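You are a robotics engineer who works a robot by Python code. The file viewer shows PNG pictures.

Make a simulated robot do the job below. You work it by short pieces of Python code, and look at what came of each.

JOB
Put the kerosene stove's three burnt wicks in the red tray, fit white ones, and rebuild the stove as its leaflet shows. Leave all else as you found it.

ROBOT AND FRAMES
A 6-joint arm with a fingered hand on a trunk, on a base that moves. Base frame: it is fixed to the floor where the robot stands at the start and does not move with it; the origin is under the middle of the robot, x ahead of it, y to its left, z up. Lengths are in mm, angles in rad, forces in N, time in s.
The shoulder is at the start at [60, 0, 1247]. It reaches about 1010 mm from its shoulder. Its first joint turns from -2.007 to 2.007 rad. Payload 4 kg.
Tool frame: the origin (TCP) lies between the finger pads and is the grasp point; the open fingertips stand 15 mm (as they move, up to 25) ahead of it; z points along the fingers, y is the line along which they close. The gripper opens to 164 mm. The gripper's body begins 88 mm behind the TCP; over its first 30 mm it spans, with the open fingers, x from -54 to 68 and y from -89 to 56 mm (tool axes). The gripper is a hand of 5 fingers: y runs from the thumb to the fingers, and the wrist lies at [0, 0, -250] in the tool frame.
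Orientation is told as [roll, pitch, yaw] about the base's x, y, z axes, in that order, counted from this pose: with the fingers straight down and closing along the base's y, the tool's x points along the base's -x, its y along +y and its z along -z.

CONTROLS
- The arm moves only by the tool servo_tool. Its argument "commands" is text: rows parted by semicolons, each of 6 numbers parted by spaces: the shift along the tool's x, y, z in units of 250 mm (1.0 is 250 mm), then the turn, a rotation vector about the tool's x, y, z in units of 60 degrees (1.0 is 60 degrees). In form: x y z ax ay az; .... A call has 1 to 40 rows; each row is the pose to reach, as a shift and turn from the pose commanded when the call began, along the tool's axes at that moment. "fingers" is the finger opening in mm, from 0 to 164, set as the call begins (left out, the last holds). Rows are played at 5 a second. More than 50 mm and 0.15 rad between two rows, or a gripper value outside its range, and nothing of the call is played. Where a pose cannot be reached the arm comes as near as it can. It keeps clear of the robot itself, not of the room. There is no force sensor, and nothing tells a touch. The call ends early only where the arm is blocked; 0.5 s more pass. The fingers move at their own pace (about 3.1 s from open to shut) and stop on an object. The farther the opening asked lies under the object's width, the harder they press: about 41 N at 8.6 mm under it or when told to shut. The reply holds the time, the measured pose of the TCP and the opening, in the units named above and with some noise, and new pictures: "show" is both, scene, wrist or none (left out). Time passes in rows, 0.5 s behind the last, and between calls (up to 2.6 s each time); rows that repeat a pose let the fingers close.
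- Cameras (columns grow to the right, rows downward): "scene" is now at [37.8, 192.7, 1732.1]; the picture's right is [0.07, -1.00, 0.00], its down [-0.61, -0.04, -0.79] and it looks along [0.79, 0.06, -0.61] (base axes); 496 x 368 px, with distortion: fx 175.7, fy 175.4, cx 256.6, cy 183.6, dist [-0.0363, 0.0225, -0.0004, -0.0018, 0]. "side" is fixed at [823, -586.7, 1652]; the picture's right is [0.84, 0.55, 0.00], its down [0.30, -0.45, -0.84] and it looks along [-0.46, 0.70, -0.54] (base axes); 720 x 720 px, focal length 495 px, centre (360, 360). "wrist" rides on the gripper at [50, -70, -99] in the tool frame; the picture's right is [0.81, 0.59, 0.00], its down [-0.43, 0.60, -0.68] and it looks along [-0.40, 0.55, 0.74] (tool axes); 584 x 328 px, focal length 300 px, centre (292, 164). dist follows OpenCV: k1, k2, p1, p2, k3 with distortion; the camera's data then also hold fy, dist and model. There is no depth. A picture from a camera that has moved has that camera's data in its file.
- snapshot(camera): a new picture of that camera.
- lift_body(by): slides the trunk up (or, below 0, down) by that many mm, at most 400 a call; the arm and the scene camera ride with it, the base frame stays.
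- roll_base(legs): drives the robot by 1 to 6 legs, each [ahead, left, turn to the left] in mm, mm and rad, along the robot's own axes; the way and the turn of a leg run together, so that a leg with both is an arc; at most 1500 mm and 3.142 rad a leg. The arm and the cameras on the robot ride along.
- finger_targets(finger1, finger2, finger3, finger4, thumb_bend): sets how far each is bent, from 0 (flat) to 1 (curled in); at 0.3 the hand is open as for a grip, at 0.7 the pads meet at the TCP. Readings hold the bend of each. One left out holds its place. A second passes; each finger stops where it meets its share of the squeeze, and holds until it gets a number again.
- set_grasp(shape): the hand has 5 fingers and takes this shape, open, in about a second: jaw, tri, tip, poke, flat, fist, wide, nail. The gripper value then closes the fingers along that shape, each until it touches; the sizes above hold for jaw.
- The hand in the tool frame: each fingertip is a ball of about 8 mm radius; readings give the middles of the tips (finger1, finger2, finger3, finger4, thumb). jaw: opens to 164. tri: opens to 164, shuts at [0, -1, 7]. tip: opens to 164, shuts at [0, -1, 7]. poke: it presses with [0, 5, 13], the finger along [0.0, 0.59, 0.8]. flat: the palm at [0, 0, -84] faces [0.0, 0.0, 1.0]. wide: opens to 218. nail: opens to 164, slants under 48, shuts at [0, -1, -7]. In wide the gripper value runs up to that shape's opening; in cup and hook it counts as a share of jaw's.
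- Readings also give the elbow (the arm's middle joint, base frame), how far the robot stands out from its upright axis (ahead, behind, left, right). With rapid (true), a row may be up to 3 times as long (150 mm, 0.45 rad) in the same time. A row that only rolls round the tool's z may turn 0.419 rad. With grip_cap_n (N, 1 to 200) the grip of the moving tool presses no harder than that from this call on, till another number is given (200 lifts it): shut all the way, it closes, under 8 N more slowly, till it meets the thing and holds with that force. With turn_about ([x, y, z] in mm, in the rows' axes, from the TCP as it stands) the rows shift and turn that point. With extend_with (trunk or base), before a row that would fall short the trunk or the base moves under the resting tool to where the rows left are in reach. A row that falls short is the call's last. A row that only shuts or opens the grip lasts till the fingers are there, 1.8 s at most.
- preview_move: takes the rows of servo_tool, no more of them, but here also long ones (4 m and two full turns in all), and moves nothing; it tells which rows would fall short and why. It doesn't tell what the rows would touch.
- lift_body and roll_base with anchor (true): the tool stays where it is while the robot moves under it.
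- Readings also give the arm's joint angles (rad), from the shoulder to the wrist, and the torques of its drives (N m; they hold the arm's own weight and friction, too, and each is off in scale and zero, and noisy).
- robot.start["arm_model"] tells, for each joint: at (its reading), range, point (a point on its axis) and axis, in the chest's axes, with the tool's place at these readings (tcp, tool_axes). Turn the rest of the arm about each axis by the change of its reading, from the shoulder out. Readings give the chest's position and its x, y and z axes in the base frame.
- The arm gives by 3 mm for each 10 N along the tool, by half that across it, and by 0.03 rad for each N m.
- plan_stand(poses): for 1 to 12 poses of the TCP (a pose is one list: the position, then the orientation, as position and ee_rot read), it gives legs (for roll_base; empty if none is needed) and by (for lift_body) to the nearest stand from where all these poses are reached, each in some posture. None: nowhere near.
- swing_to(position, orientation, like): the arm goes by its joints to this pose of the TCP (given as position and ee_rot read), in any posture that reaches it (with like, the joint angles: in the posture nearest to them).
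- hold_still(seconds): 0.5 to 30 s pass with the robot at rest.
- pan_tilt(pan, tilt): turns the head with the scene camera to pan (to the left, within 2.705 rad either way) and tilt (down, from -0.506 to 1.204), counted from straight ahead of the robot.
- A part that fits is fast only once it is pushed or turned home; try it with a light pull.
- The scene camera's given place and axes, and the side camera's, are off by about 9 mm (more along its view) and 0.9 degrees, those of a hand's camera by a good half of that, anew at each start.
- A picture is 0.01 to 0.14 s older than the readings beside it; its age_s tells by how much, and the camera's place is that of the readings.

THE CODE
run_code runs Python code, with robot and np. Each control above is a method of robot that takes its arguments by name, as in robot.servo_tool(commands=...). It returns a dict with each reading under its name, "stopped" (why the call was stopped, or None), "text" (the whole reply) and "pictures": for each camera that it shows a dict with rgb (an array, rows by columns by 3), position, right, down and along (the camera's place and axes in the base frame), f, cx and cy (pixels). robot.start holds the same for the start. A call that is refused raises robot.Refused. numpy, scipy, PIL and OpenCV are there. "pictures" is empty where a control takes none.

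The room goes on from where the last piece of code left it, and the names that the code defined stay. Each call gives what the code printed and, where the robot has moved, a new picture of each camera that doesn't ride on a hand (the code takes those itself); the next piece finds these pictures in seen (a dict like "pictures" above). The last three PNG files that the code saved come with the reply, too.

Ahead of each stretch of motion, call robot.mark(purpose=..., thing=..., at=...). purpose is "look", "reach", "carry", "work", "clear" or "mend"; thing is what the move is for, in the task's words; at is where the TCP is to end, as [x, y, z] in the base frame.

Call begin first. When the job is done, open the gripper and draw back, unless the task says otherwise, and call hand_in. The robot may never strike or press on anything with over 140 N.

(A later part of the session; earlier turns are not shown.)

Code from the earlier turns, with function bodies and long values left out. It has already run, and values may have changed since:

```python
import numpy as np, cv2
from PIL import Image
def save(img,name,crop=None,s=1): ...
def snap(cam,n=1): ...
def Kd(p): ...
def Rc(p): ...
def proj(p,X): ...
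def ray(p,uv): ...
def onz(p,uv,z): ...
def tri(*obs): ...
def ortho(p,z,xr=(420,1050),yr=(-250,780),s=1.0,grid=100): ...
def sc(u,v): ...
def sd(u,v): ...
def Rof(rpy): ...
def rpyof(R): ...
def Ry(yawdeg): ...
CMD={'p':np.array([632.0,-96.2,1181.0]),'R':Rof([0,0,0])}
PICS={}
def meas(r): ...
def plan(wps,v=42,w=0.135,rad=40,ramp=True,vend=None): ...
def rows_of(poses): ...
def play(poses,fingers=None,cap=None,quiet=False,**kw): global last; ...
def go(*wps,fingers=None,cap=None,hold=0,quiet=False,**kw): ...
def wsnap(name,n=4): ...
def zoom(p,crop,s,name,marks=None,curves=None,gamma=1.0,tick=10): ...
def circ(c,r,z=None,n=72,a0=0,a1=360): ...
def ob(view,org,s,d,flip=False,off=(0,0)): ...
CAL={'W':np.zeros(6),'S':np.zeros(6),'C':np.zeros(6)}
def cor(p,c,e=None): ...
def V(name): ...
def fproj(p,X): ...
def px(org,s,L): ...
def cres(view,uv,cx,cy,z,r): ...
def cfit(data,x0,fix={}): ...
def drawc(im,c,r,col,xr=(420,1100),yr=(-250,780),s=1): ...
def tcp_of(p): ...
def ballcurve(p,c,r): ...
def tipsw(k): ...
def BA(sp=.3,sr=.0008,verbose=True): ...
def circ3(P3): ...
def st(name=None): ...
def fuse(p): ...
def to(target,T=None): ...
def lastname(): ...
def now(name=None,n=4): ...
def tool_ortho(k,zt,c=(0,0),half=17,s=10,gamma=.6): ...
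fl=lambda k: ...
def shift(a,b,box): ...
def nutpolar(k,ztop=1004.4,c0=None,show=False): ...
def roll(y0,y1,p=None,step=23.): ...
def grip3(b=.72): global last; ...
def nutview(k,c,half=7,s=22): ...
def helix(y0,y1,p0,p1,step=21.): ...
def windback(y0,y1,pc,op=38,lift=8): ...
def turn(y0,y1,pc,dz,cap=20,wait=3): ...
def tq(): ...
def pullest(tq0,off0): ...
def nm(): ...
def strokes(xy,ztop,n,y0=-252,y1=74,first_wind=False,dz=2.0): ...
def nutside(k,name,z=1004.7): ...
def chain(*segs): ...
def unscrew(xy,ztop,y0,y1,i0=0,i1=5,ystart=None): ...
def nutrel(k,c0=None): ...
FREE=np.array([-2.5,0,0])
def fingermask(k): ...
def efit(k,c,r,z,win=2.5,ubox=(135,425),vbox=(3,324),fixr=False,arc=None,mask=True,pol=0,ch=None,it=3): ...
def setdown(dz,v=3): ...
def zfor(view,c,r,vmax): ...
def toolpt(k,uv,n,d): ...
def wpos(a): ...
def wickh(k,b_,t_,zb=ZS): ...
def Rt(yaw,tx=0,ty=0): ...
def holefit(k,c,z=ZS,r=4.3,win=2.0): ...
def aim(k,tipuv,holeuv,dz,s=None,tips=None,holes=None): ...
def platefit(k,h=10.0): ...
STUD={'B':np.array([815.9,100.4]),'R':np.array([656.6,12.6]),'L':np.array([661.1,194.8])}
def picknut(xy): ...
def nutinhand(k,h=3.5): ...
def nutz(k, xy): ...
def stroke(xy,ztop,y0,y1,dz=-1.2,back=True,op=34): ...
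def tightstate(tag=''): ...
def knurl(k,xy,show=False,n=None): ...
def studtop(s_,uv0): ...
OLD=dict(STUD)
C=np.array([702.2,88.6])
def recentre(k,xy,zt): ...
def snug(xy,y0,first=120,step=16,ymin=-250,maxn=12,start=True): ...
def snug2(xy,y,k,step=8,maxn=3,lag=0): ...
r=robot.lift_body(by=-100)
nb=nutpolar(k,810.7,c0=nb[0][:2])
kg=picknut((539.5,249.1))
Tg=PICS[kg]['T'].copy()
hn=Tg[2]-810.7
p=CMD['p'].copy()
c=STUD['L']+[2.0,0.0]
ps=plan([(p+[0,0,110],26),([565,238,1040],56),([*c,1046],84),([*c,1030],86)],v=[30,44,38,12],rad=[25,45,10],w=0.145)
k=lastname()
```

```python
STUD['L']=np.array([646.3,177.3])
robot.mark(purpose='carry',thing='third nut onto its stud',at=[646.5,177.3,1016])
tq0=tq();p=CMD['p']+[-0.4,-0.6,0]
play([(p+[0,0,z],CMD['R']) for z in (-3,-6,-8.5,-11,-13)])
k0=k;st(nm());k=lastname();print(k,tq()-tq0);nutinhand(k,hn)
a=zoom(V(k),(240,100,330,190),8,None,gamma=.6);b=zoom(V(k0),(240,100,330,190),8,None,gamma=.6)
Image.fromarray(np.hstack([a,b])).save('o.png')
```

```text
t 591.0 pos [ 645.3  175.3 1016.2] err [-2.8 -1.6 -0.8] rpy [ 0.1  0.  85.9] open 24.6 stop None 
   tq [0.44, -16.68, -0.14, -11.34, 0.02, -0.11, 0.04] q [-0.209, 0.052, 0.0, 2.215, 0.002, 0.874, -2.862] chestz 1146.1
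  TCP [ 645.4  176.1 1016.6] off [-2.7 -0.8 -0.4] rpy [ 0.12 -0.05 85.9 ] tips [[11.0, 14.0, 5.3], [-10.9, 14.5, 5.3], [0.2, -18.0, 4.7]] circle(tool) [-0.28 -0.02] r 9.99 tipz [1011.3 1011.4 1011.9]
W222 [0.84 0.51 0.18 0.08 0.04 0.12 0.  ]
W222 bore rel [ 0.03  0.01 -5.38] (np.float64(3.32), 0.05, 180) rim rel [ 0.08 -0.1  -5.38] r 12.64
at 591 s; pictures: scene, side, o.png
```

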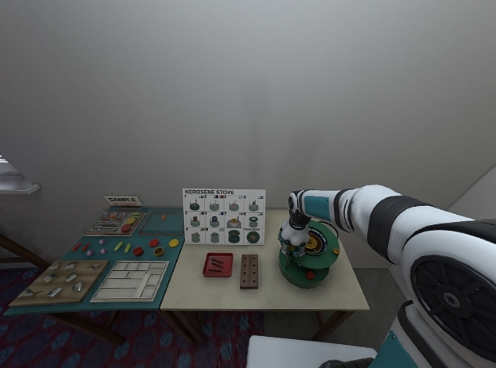

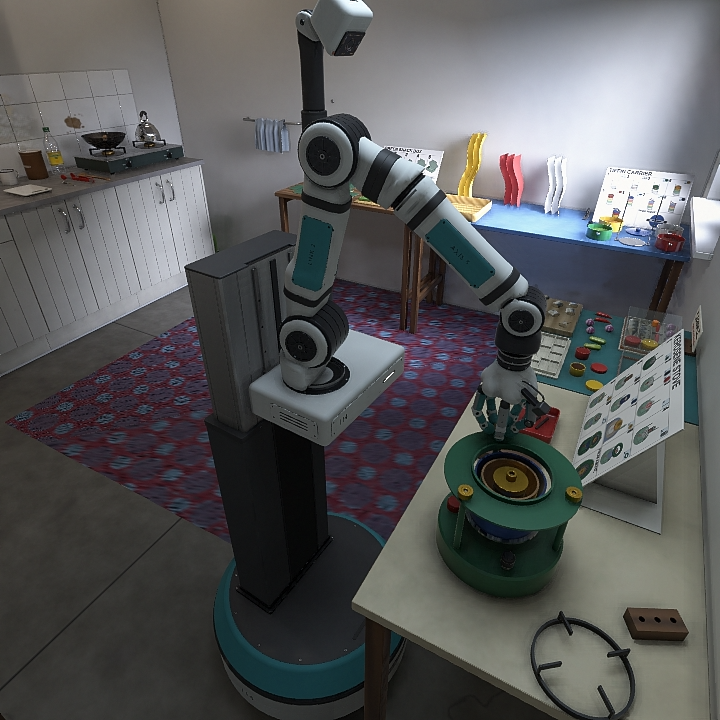

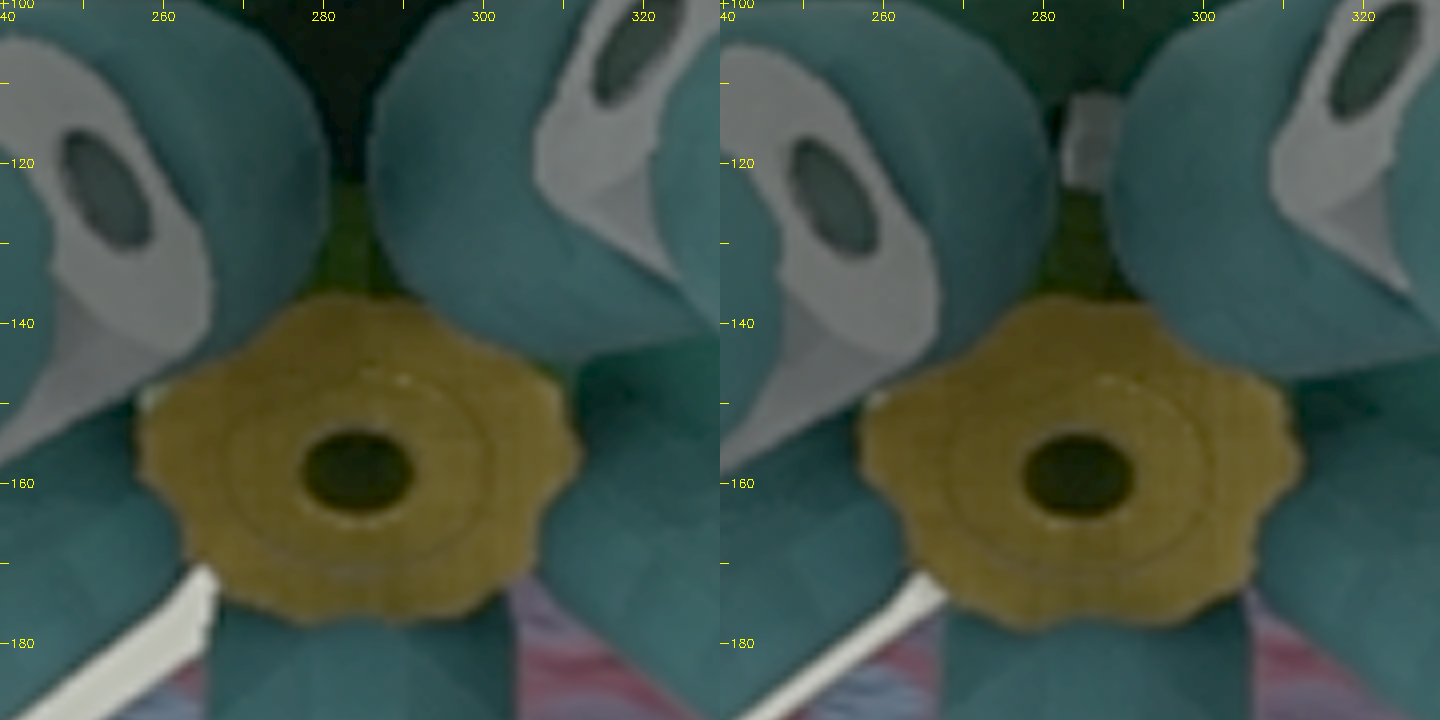

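```python
robot.mark(purpose='work',thing='third nut, screw down',at=[646.3,177.3,1009])
xy=STUD['L'].copy();y0,y1=86,-240
FREE[:]=[-2.0,-0.2,-0.3]
tq0=tq();pc=np.r_[xy,1013.0]-FREE
play([(0.5*(CMD['p']+pc),CMD['R']),(pc,CMD['R'])]+helix(y0,y1,pc,pc+[0,0,-1.0]),quiet=True)
now(nm());k=lastname();print(k,PICS[k]['T'].round(1),pullest(tq0,FREE));tightstate()
windback(y1,y0,np.r_[xy,1011.3]-FREE,op=34);k=nm();now(k);z,r_,lat=nutz(k,xy);print(k,PICS[k]['T'].round(1),'z,r,lat',round(z,2),round(r_,2),round(lat,2),knurl(k,xy,n=16))
ims=[nutview(k,np.r_[xy,z])]
for zt in (1008.2,1007.3):
    n_,d=recentre(k,xy,zt);print('  drift',d.round(2))
    if n_ is None: print('CHECK');break
    xy=n_;k,z=stroke(xy,zt,y0,y1);print(knurl(k,xy,n=16));ims.append(nutview(k,np.r_[xy,z]))
ims+= [nutview(kk,np.r_[OLD['R'],nutz(kk,OLD['R'])[0]]) for kk in ('W189','W191')]
Image.fromarray(np.hstack(ims)).save('o.png');print(xy)
```

```text
W223 [ 646.3  177.7 1011.8] (np.float64(1.262669609737195), np.float64(0.198473301266813))
    tq7 0.07 dyaw -0.02 err [-1.1  0.2  0. ] open 25.5 None
t 600.7 pos [ 646.9  177.3 1012.7] err [-1.4 -0.2  1.1] rpy [ 0.1  0.2 86.1] open 34.0 stop None 
   tq [0.0, -17.25, -0.59, -10.98, 0.0, -0.2, 0.06] q [-0.211, 0.065, 0.0, 2.215, -0.003, 0.864, -2.857] chestz 1146.1
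W224 [ 646.9  177.5 1012.1] z,r,lat 1007.64 12.52 -0.45 (16, np.float64(0.101), np.float64(0.41))
W224 el 48.1 stud edge -3.18 far wall 2.73 gap 5.91 depth 6.20
  drift [ 0.68 -0.02]
t 606.4 pos [ 646.2  176.2 1010.6] err [-2.125 -1.238  0.289] rpy [  0.1   0.  120. ] open 20.9 stop None 
   tq [1.63, -20.6, -0.31, -13.53, -0.63, -0.01, 0.02] q [-0.211, 0.065, 0.0, 2.217, 0.0, 0.86, 2.829] chestz 1146.0
  stroke W225 pull 8.9 give -0.3 T [ 646.3  176.7 1010.5] tq7 0.02 dyaw -0.02 open 20.9 None
t 612.7 pos [ 646.8  178.  1010.4] err [-1.525  0.562 -0.211] rpy [-0.2  0.1 86. ] open 33.7 stop None 
   tq [0.23, -16.54, -0.39, -10.74, -0.04, -0.15, 0.08] q [-0.213, 0.065, 0.0, 2.217, -0.002, 0.859, -2.859] chestz 1146.1
  released W226 [ 646.7  178.1 1010.9] nut z 1006.68 r 12.41 lat 0.08
(16, np.float64(0.081), np.float64(8.99))
W226 el 48.4 stud edge -3.09 far wall 2.59 gap 5.68 depth 6.01
  drift [ 0.36 -0.42]
t 617.7 pos [ 645.9  178.2 1009.5] err [-2.485  1.186  0.18 ] rpy [ -0.1  -0.3 119.6] open 19.1 stop None 
   tq [1.11, -17.76, -0.35, -11.12, -0.56, -0.2, 0.06] q [-0.206, 0.068, 0.0, 2.217, 0.009, 0.857, 2.826] chestz 1146.1
  stroke W227 pull 1.8 give 0.0 T [ 646.   177.8 1009.3] tq7 0.06 dyaw -0.42 open 19.1 None
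t 623.0 pos [ 645.9  176.7 1010.5] err [-2.485 -0.314  0.48 ] rpy [ 0.2  0.  86.2] open 35.8 stop None 
   tq [0.06, -16.33, -0.49, -10.31, -0.11, -0.25, 0.06] q [-0.209, 0.068, 0.0, 2.215, 0.003, 0.862, -2.868] chestz 1146.1
  released W228 [ 646.   177.2 1010.8] nut z 1006.06 r 12.49 lat 0.91
(16, np.float64(0.082), np.float64(-0.91))
W228 el 48.2 stud edge -2.95 far wall 3.00 gap 5.95 depth 6.28
W189 el 48.1 stud edge -1.41 far wall 3.14 gap 4.55 depth 4.68
W191 el 48.3 stud edge -0.82 far wall 3.14 gap 3.95 depth 4.05
[646.663 177.147]
at 623 s; pictures: scene, side, o.png
```

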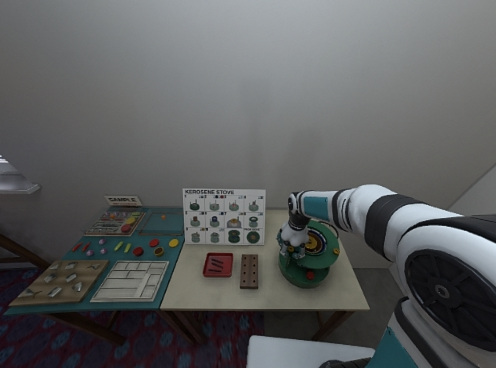

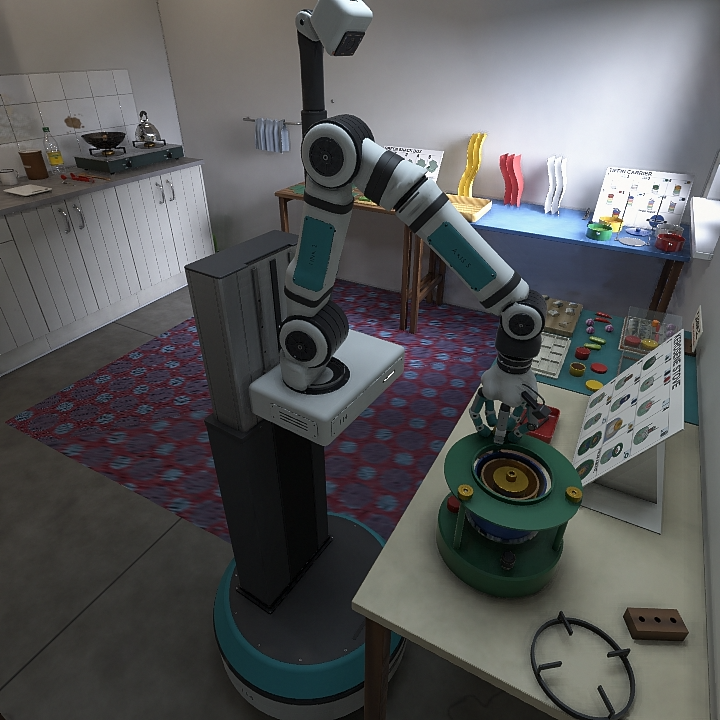

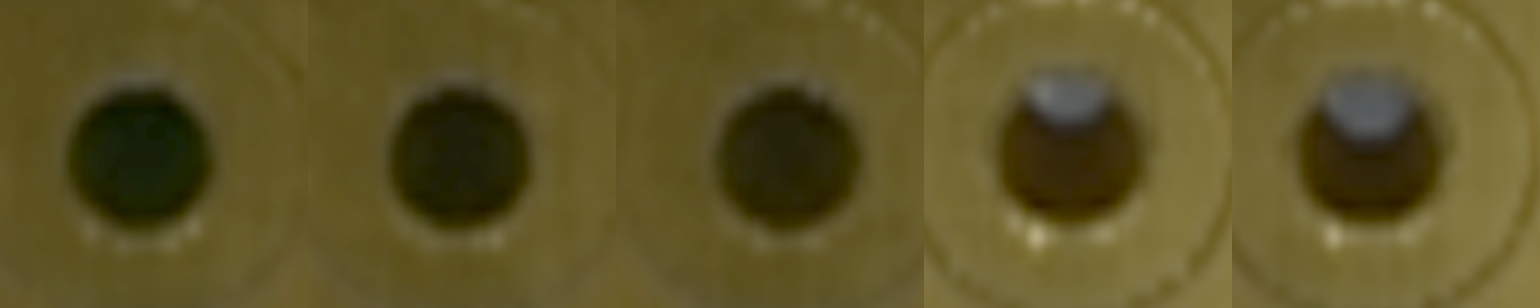

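```python
k3=k
n_,d=recentre(k,xy,1006.4);print(d);xy=n_
k,z=stroke(xy,1006.4,y0,y1);print(knurl(k,xy,n=16));ims=[nutview(k3,np.r_[xy,nutz(k3,xy)[0]]),nutview(k,np.r_[xy,z])]
ims+= [nutview(kk,np.r_[OLD['L'],nutz(kk,OLD['L'])[0]]) for kk in ('W56','W54','W52')]
Image.fromarray(np.hstack([(255*(i/255.)**.7).astype(np.uint8) for i in ims])).save('o.png')
```

```text
[-0.374 -0.882]
t 628.5 pos [ 646.2  176.9 1007.6] err [-2.28   0.213 -0.673] rpy [  0.4   0.1 120. ] open 25.3 stop None 
   tq [0.36, -18.81, -0.39, -12.87, -0.17, -0.17, 0.07] q [-0.211, 0.073, 0.0, 2.215, -0.002, 0.857, 2.831] chestz 1146.1
  stroke W229 pull 7.5 give 0.2 T [ 646.2  177.1 1008.2] tq7 0.07 dyaw 0.03 open 25.3 None
t 633.9 pos [ 646.6  176.8 1011.7] err [-1.88   0.113  1.827] rpy [ 0.2 -0.1 85.9] open 34.1 stop None 
   tq [0.0, -15.4, -0.27, -10.25, -0.19, -0.27, 0.05] q [-0.208, 0.07, 0.0, 2.213, 0.002, 0.862, -2.864] chestz 1146.1
  released W230 [ 646.4  177.6 1011.5] nut z 1006.95 r 12.33 lat -0.11
(16, np.float64(0.09), np.float64(8.85))
W228 el 48.2 stud edge -3.14 far wall 2.73 gap 5.86 depth 6.18
W230 el 48.2 stud edge -0.64 far wall 3.23 gap 3.86 depth 3.94
W56 el 47.6 stud edge -2.36 far wall 3.27 gap 5.64 depth 5.79
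W54 el 47.9 stud edge -1.00 far wall 3.59 gap 4.59 depth 4.69
W52 el 48.4 stud edge -1.09 far wall 2.73 gap 3.82 depth 3.90
at 634 s; pictures: scene, side, o.png
```

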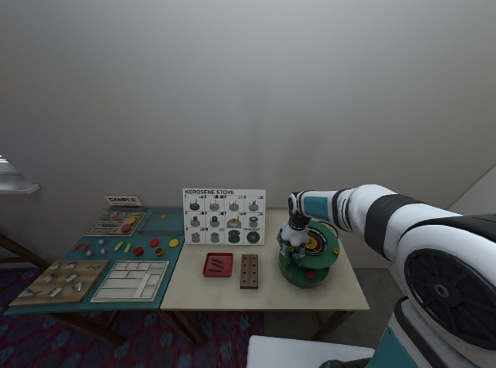

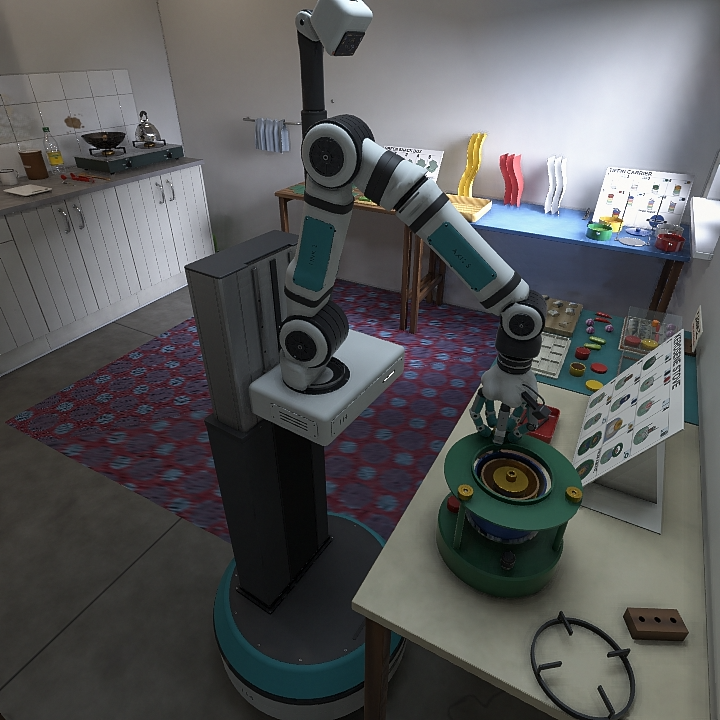

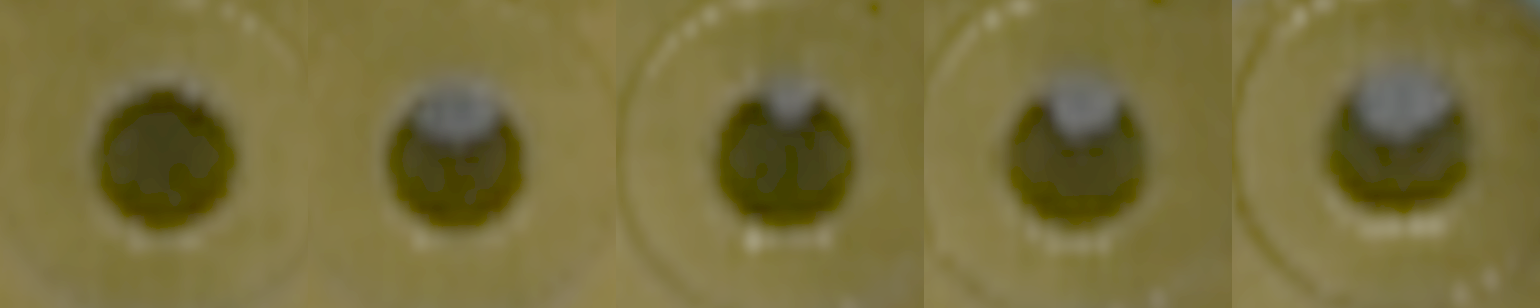

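```python
n_,d=recentre(k,xy,1005.3);print(d);xy=n_ if n_ is not None else xy
yL,k=snug(xy,86,first=150,step=16,ymin=-238)
a=nutview(k,np.r_[xy,nutz(k,xy)[0]]);b=zoom(V(k),(240,110,330,190),308/80,None,gamma=.6)
Image.fromarray(np.hstack([a,b[:308]])).resize((1300,612)).save('o.png')
```

```text
[-1.026  1.064]
t 636.7 pos [ 647.   176.9 1010. ] err [-1.121 -0.16   1.727] rpy [  0.1   0.2 -64.1] open 21.8 stop None 
   tq [1.54, -16.09, -0.47, -9.17, -0.6, 0.02, 0.09] q [-0.208, 0.068, 0.0, 2.22, 0.007, 0.852, -0.248] chestz 1146.1
   y -64 phase (np.float64(0.055), np.float64(-1.26)) tq7 0.09 dyaw -0.11 err [-1.1 -0.2  1.7] open 21.8 None
   y -80 phase (np.float64(0.062), np.float64(6.01)) lag 0.8 total 0.8 tq7 0.11 dyaw 0.07 err [-1.  -0.2  1.6] open 21.8 None
   y -96 phase (np.float64(0.061), np.float64(-7.41)) lag 2.6 total 3.4 tq7 0.15 dyaw 0.26 err [-1.  -0.3  1.8] open 21.8 None
   y -112 phase (np.float64(0.072), np.float64(4.26)) lag 5.2 total 8.5 tq7 0.19 dyaw -0.01 err [-1.4 -0.4  1.7] open 21.9 None
   y -118 phase (np.float64(0.085), np.float64(-1.84)) lag 0.4 total 8.9 tq7 0.2 dyaw 0.28 err [-1.3 -0.3  1.6] open 22.1 None
torque up
W235 el 48.3 stud edge -2.86 far wall 3.09 gap 5.95 depth 6.30
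at 639 s; pictures: scene, side, o.png
```

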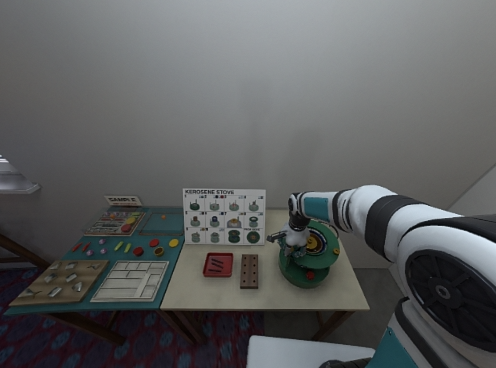

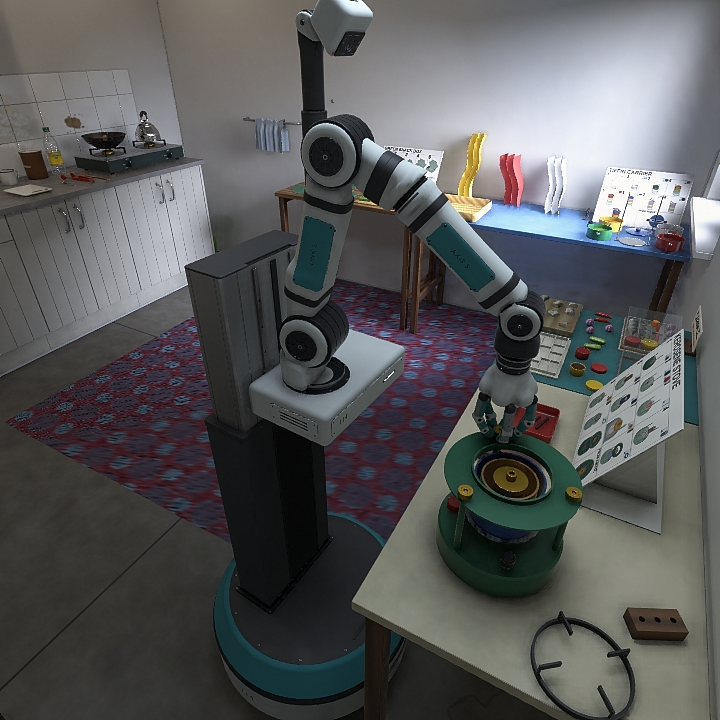

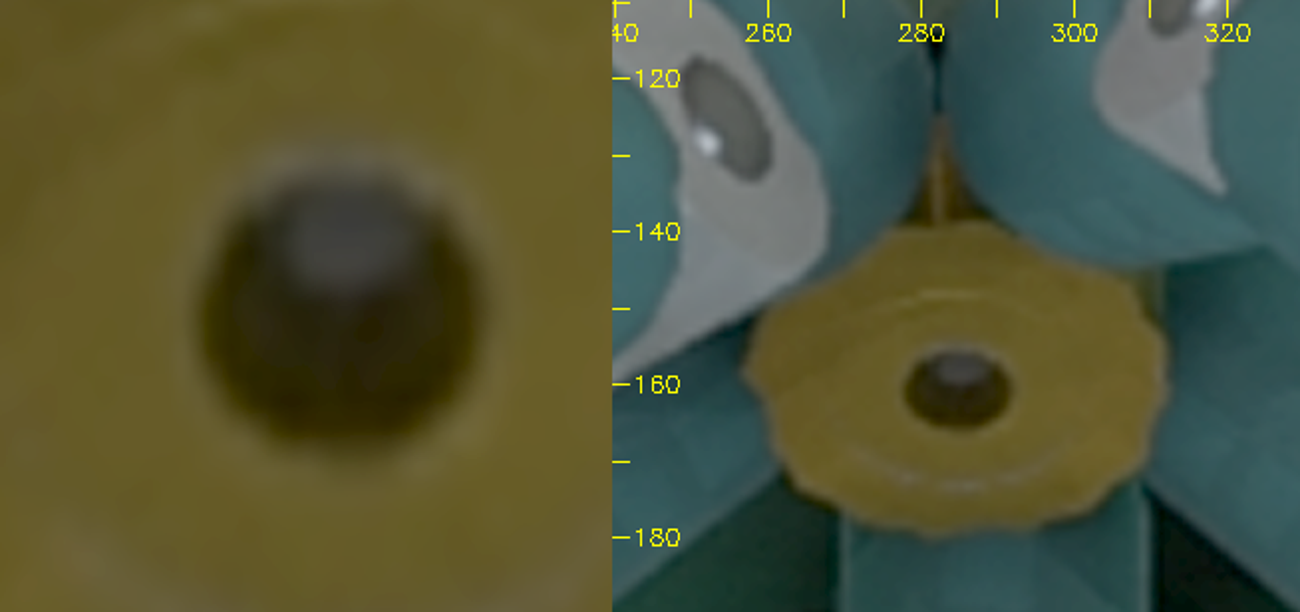

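```python
yL,k,lag=snug2(xy,yL,k,step=7,maxn=4,lag=7.5)
a=nutview(k,np.r_[xy,nutz(k,xy)[0]]);b=zoom(V(k),(240,110,330,190),308/80,None,gamma=.6)
Image.fromarray(np.hstack([a,b[:308]])).resize((1300,612)).save('o.png')
```

```text
y -125 phase (np.float64(0.094), np.float64(-8.97)) lag -0.1 total 7.4 ecc [ 0.5 -0.5] tq7 0.24 dyaw 0.00 err [-1.4 -0.2  1.7] open 22.1 None
   y -132 phase (np.float64(0.063), np.float64(6.93)) lag 0.4 total 7.8 ecc [ 0.4 -0.5] tq7 0.3 dyaw 0.53 err [-1.3 -0.1  1.7] open 22.1 None
   y -139 phase (np.float64(0.089), np.float64(-1.7)) lag -1.6 total 6.1 ecc [-0.6  1.5] tq7 0.19 dyaw 0.31 err [-1.3 -2.1  0.3] open 22.7 None
   y -146 phase (np.float64(0.071), np.float64(0.79)) lag 9.5 total 15.6 ecc [2.1 4.1] tq7 0.14 dyaw 0.03 err [-3.3 -2.4 -0.2] open 22.2 None
W239 el 49.3 stud edge -2.05 far wall 3.68 gap 5.73 depth 6.25
at 642 s; pictures: scene, side, o.png
```

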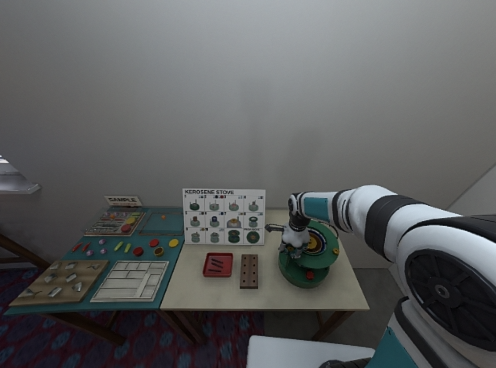

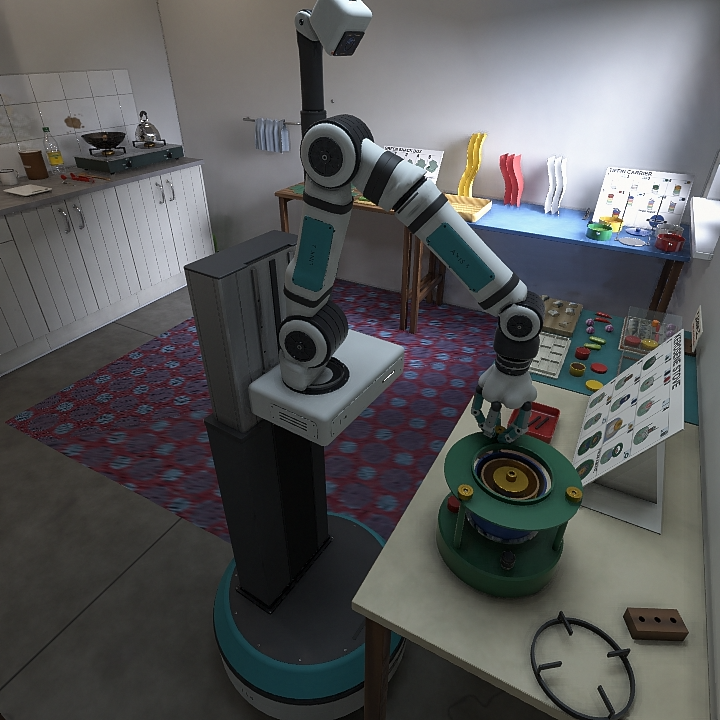

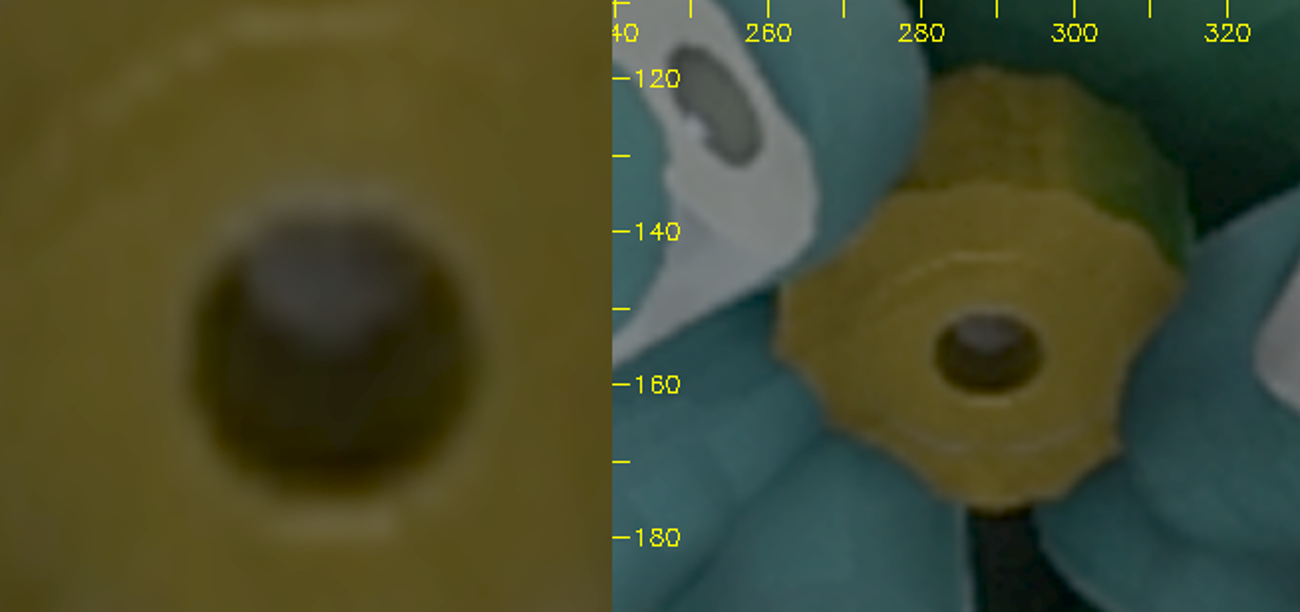

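```python
robot.mark(purpose='clear',thing='third nut',at=[646,177,1045])
p=CMD['p'].copy()
play([(p+[0,0,z],CMD['R']) for z in (1,2,3,10,26,38)],fingers=44)
st(nm());k=lastname();nb=nutpolar(k,1004.6,c0=xy*1.0);print(k,nb[:2],knurl(k,nb[0][:2],n=16));nutview(k,nb[0])
save(PICS[k]['rgb'],'wr.png',s=2)
PICS['Sk']=snap('side',12)
print(efit('Sk',C,120,989.5,win=5,ubox=(0,720),vbox=(0,720),arc=(270,60),fixr=True),efit('Sj',C,120,989.5,win=5,ubox=(0,720),vbox=(0,720),arc=(270,60),fixr=True))
zoom(V('Sk'),(430,400,600,545),7,'side.png',gamma=.7);
```

```text
t 643.5 pos [ 646.3  177.5 1045.9] err [-1.821  0.44  -0.373] rpy [   0.     0.  -146.4] open 44.1 stop None 
   tq [0.19, -15.1, -0.44, -12.03, 0.12, -0.11, 0.04] q [-0.211, 0.005, 0.0, 2.182, -0.002, 0.951, 1.197] chestz 1147.0
  TCP [ 646.   177.4 1046.3] off [-2.1  0.3  0. ] rpy [   0.06   -0.02 -146.45] tips [[18.5, 24.0, 6.2], [-17.4, 23.9, 7.5], [0.3, -30.8, 6.8]] circle(tool) [ 0.62 -0.48] r 22.32 tipz [1040.1 1038.8 1039.5]
W240 (array([ 646.363,  177.495, 1004.6  ]), np.float64(12.641690867706913)) (16, np.float64(0.062), np.float64(-1.08))
W240 el 56.7 stud edge 0.05 far wall 3.36 gap 3.32 depth 4.52
(array([701.31,  89.76, 989.5 ]), np.float64(120.0), 0.2, 44) (array([701.27,  89.69, 989.5 ]), np.float64(120.0), 0.22, 44)
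at 643 s; pictures: scene, side, wr.png, side.png
```

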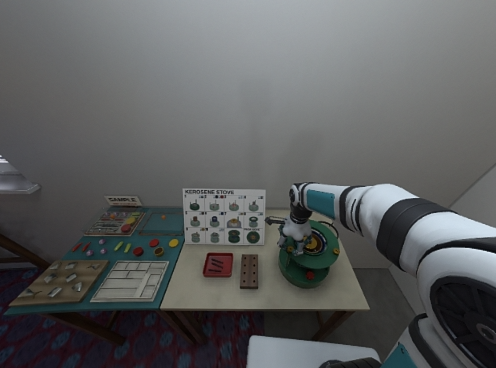

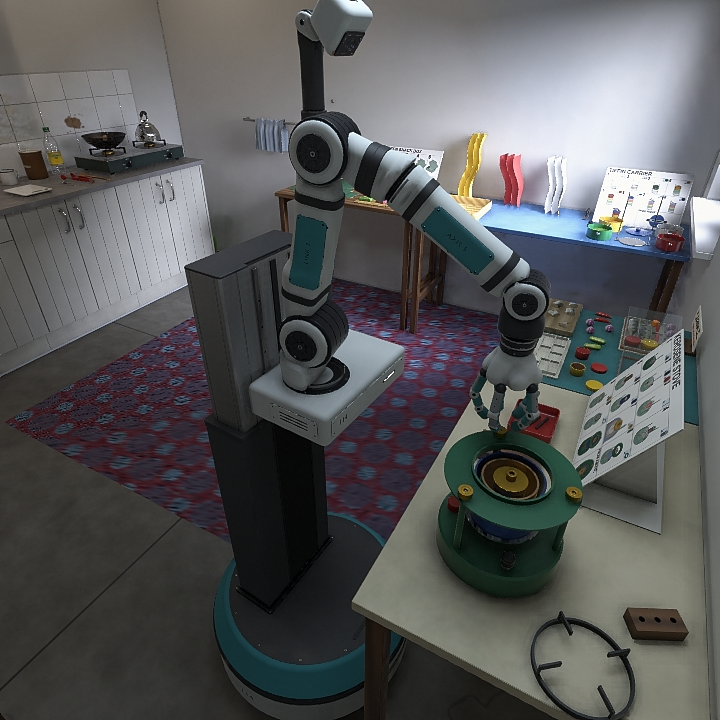

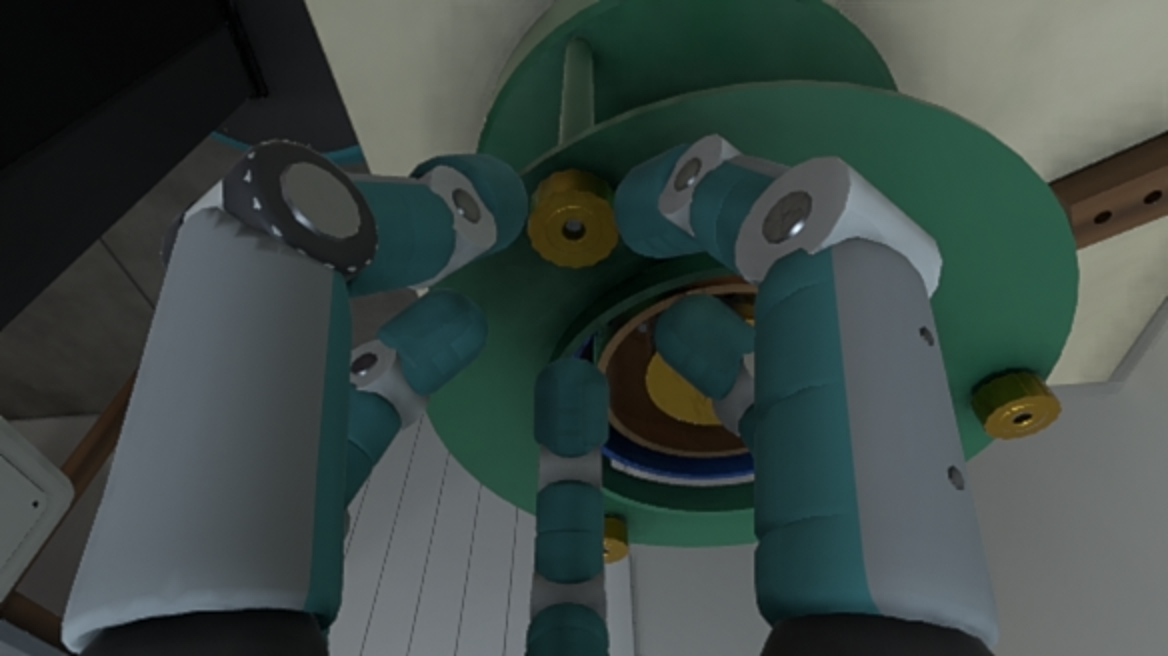

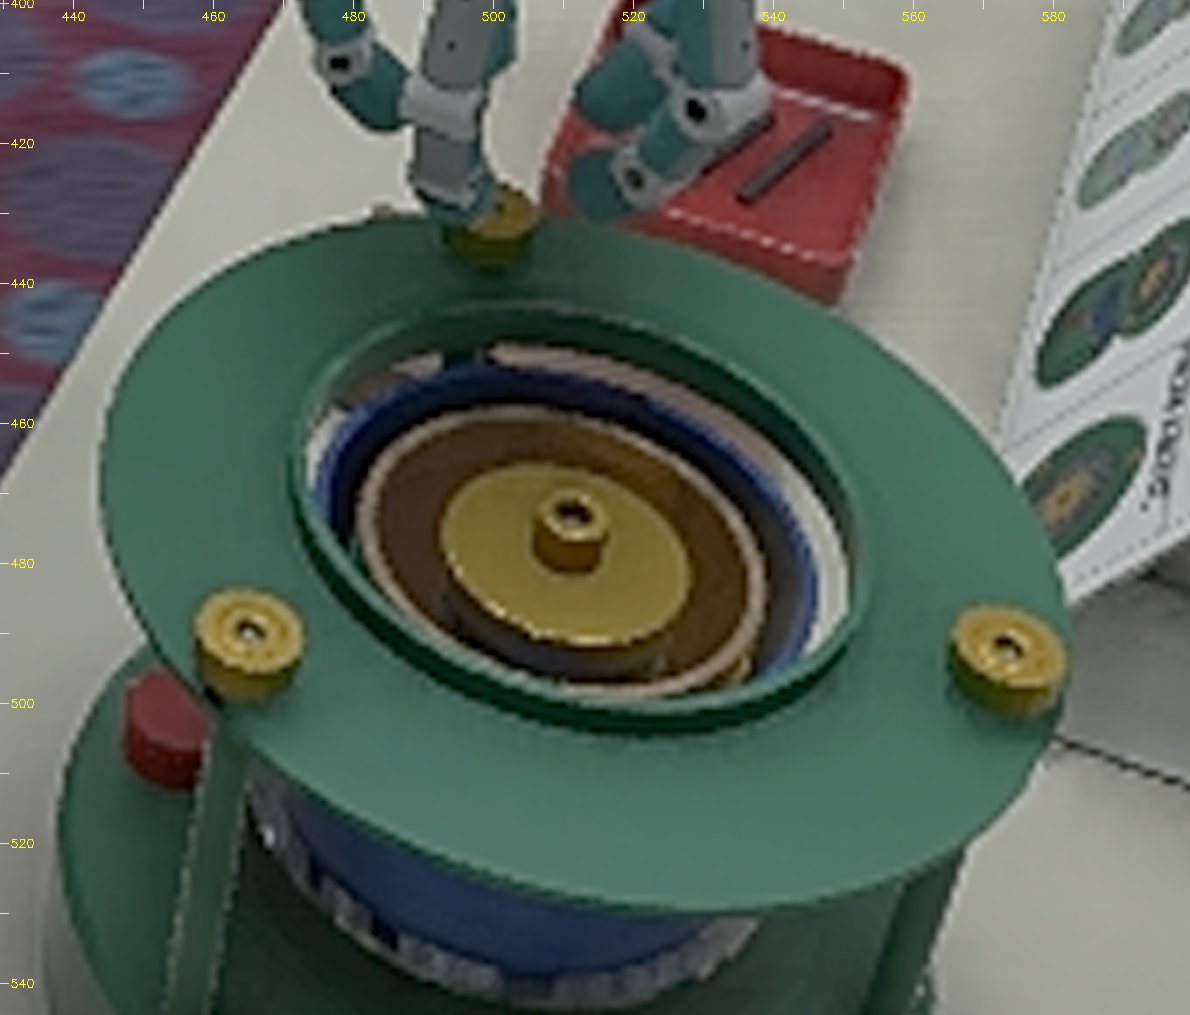

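```python
PICS['S200']=snap('side',4);PICS['C200']=snap('scene',4)
print([k for k in PICS][-20:], CAL.keys())
ring=circ([898.5,-62.3,806],77.6) if True else None
zoom(V('S200'),(200,200,620,620),2.4,'a.png',curves=[ring],tick=20)
zoom(PICS['C200'],(130,60,400,280),4,'b.png',tick=20)
```

```text
['W224', 'W225', 'W226', 'W227', 'W228', 'W229', 'W230', 'W231', 'W232', 'W233', 'W234', 'W235', 'W236', 'W237', 'W238', 'W239', 'W240', 'Sk', 'S200', 'C200'] dict_keys(['W', 'S', 'C'])
at 643 s; pictures: a.png, b.png
```

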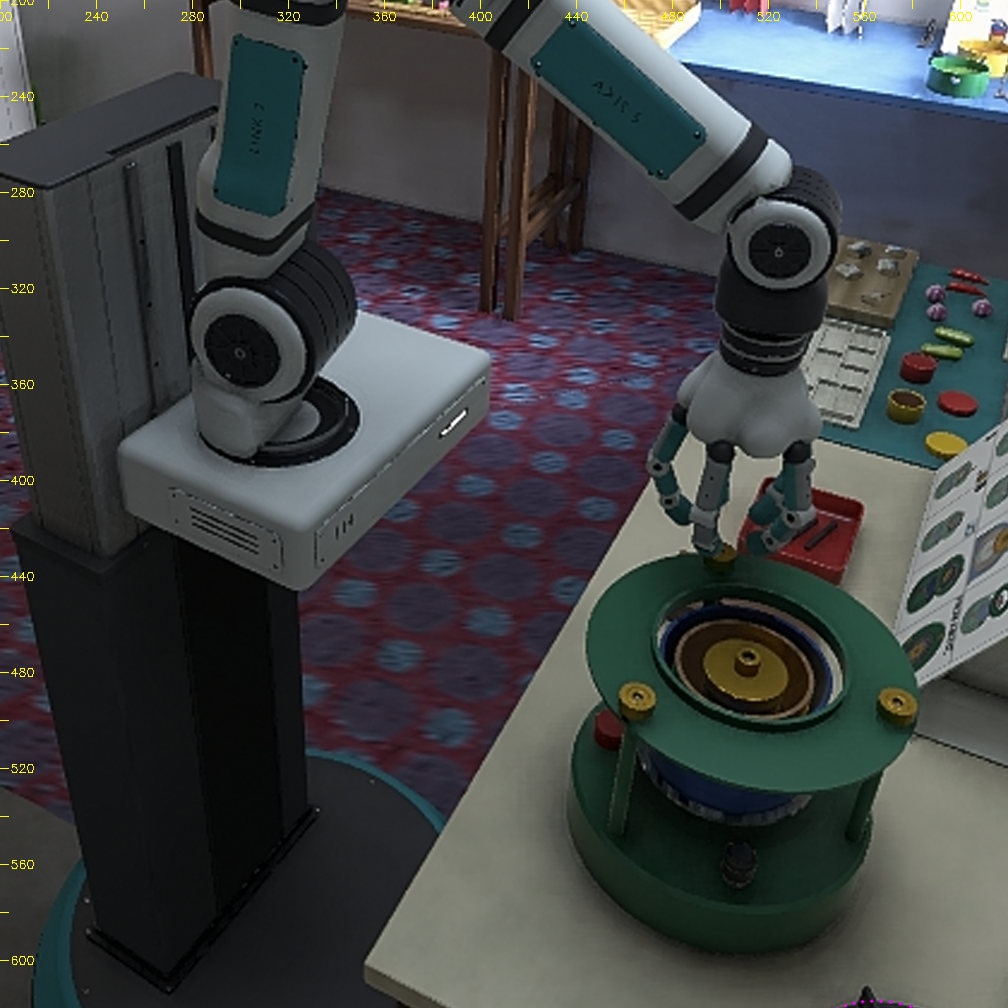

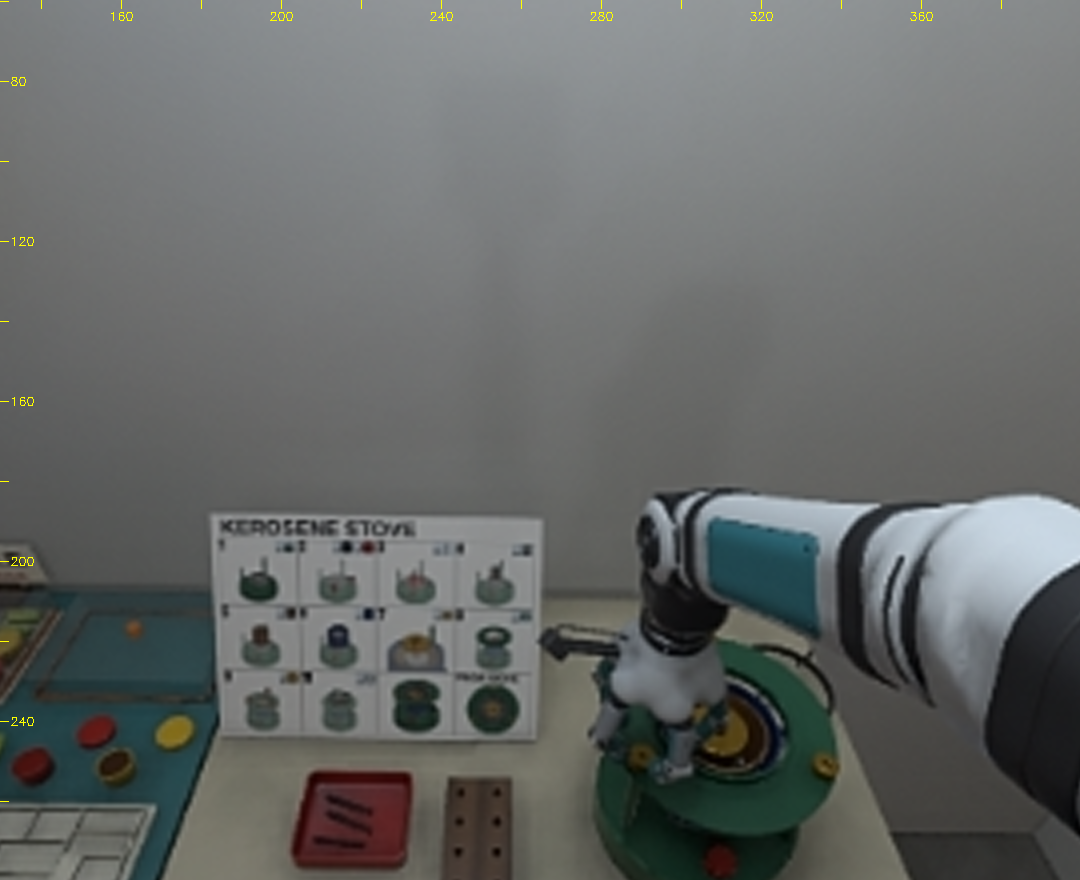

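```python
zoom(V('S200'),(470,560,720,720),4,'a.png',curves=[circ([898.5,-62.3,806],77.6)],tick=20)
ps=plan([([720,110,1062],-95),([880,-45,1052],15),([900,-62,900],24.7),[900,-62,816]])
print(len(ps))
r=robot.preview_move(commands=rows_of(ps[:40]));print(r['text'])
for k in PICS:
    p=PICS[k]
    if k[0]=='W' and 'T' in p and np.linalg.norm(p['T'][:2]-[898,-62])<15: print(k,p['T'].round(1),np.degrees(rpyof(p['Rm'])).round(1))
print(list(PICS)[:30])
```

```text
28
every row is in reach
fingertips at the last pose, as now bent (base frame): [[876.0, -81.0, 810.0], [871.0, -48.0, 810.0], [904.0, -33.0, 809.0], [927.0, -60.0, 809.0], [910.0, -90.0, 809.0]]
W9 [897.9 -62.5 816.1] [ 0.   0.  24.9]
W10 [897.1 -62.  878.5] [ 0.1  0.1 24.9]
W102 [898.  -64.2 866.8] [ -0.1   0.3 -18.9]
W103 [896.9 -62.9 861.9] [ -0.1   0.3 -18.9]
W104 [897.7 -63.6 861.6] [ -0.1   0.3 -18.9]
W105 [898.3 -61.7 923. ] [ -0.1   0.1 -19. ]
W145 [897.7 -63.1 862. ] [  0.2   0.1 -19.3]
W146 [897.3 -63.  861.8] [  0.1   0.2 -18.8]
['W0', 'W1', 'W2', 'W3', 'W4', 'S', 'C0', 'C1', 'S1', 'W5', 'S5', 'Wf', 'W6', 'S6', 'W7', 'S7', 'W8', 'S8', 'W9', 'S9', 'W10', 'W11', 'S11', 'W12', 'S12', 'W13', 'W14', 'S14', 'W15', 'S15']
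at 643 s; pictures: scene, side, a.png
```

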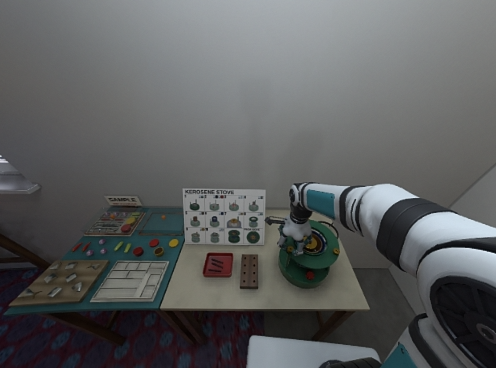

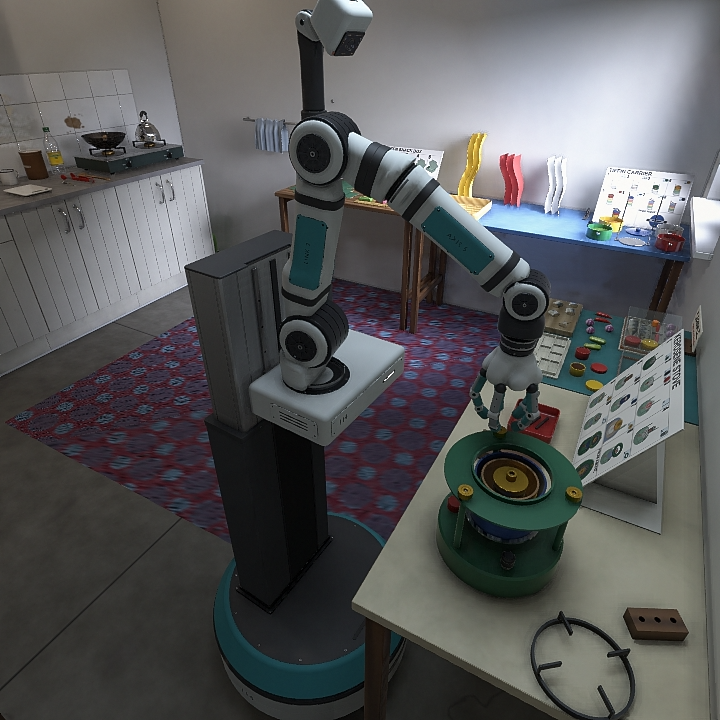

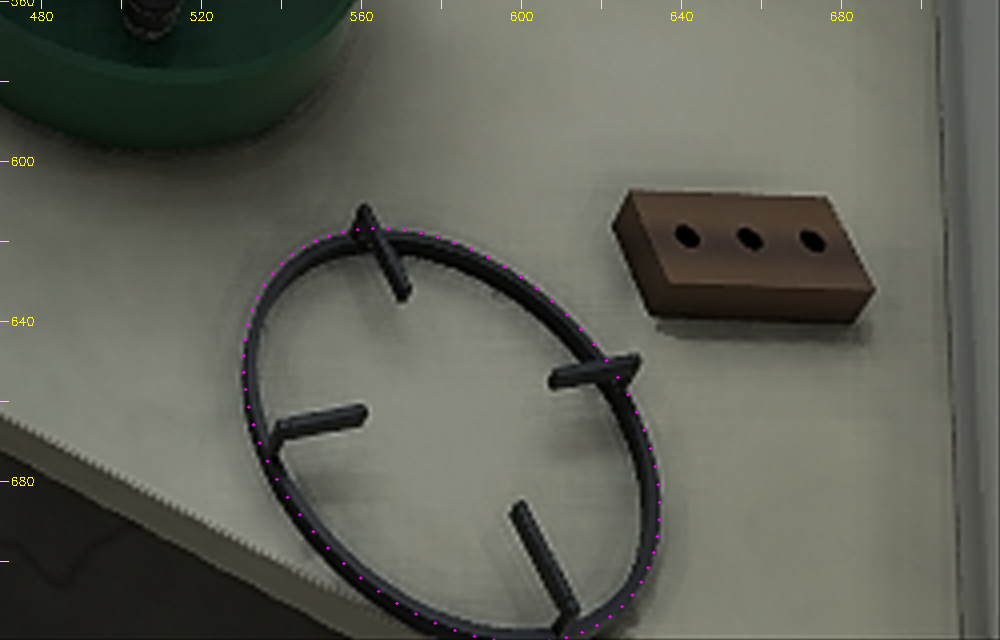

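```python
robot.mark(purpose='reach',thing='pan support',at=[898,-62,817])
last=robot.set_grasp(shape='tri')
r=go(([735,95,1062],-85),([899,-62,1050],0),([900,-62,878],24.7),rad=[60,45],w=0.142)
st(nm())
k=lastname()
print(efit(k,[898.5,-62.3],77.6,804.5,win=3,ubox=(0,584),fixr=True), efit('W10',[898.5,-62.3],77.6,804.5,win=3,ubox=(0,584),fixr=True))
a=zoom(V(k),(0,0,584,328),1.8,None,curves=[circ([898.5,-62.3,804.5],77.6)],tick=20,gamma=.8)
b=zoom(V('W10'),(0,0,584,328),1.8,None,curves=[circ([898.5,-62.3,804.5],77.6)],tick=20,gamma=.8)
Image.fromarray(np.vstack([a,b])).save('a.png')
```

```text
t 650.5 pos [898.1 -63.1 880.3] err [-1.9 -1.1  2.3] rpy [ 0.1  0.1 24.8] open 163.4 stop None 
   tq [-0.08, -36.58, -0.37, -11.51, 0.06, -0.04, 0.04] q [0.243, 0.908, 0.0, 1.279, 0.0, 0.956, -2.244] chestz 1145.8
  TCP [898.1 -63.1 880. ] off [-1.9 -1.1  2. ] rpy [ 0.14  0.09 24.76] tips [[53.2, 72.9, 8.1], [-52.3, 73.0, 6.4], [-0.2, -90.2, 6.0]] circle(tool) [ 0.38 -0.1 ] r 82.1 tipz [872.2 873.7 873.8]
(array([900.1 , -60.68, 804.5 ]), np.float64(77.6), 0.22, 52) (array([899.23, -61.22, 804.5 ]), np.float64(77.6), 0.19, 63)
at 651 s; pictures: scene, side, a.png
```

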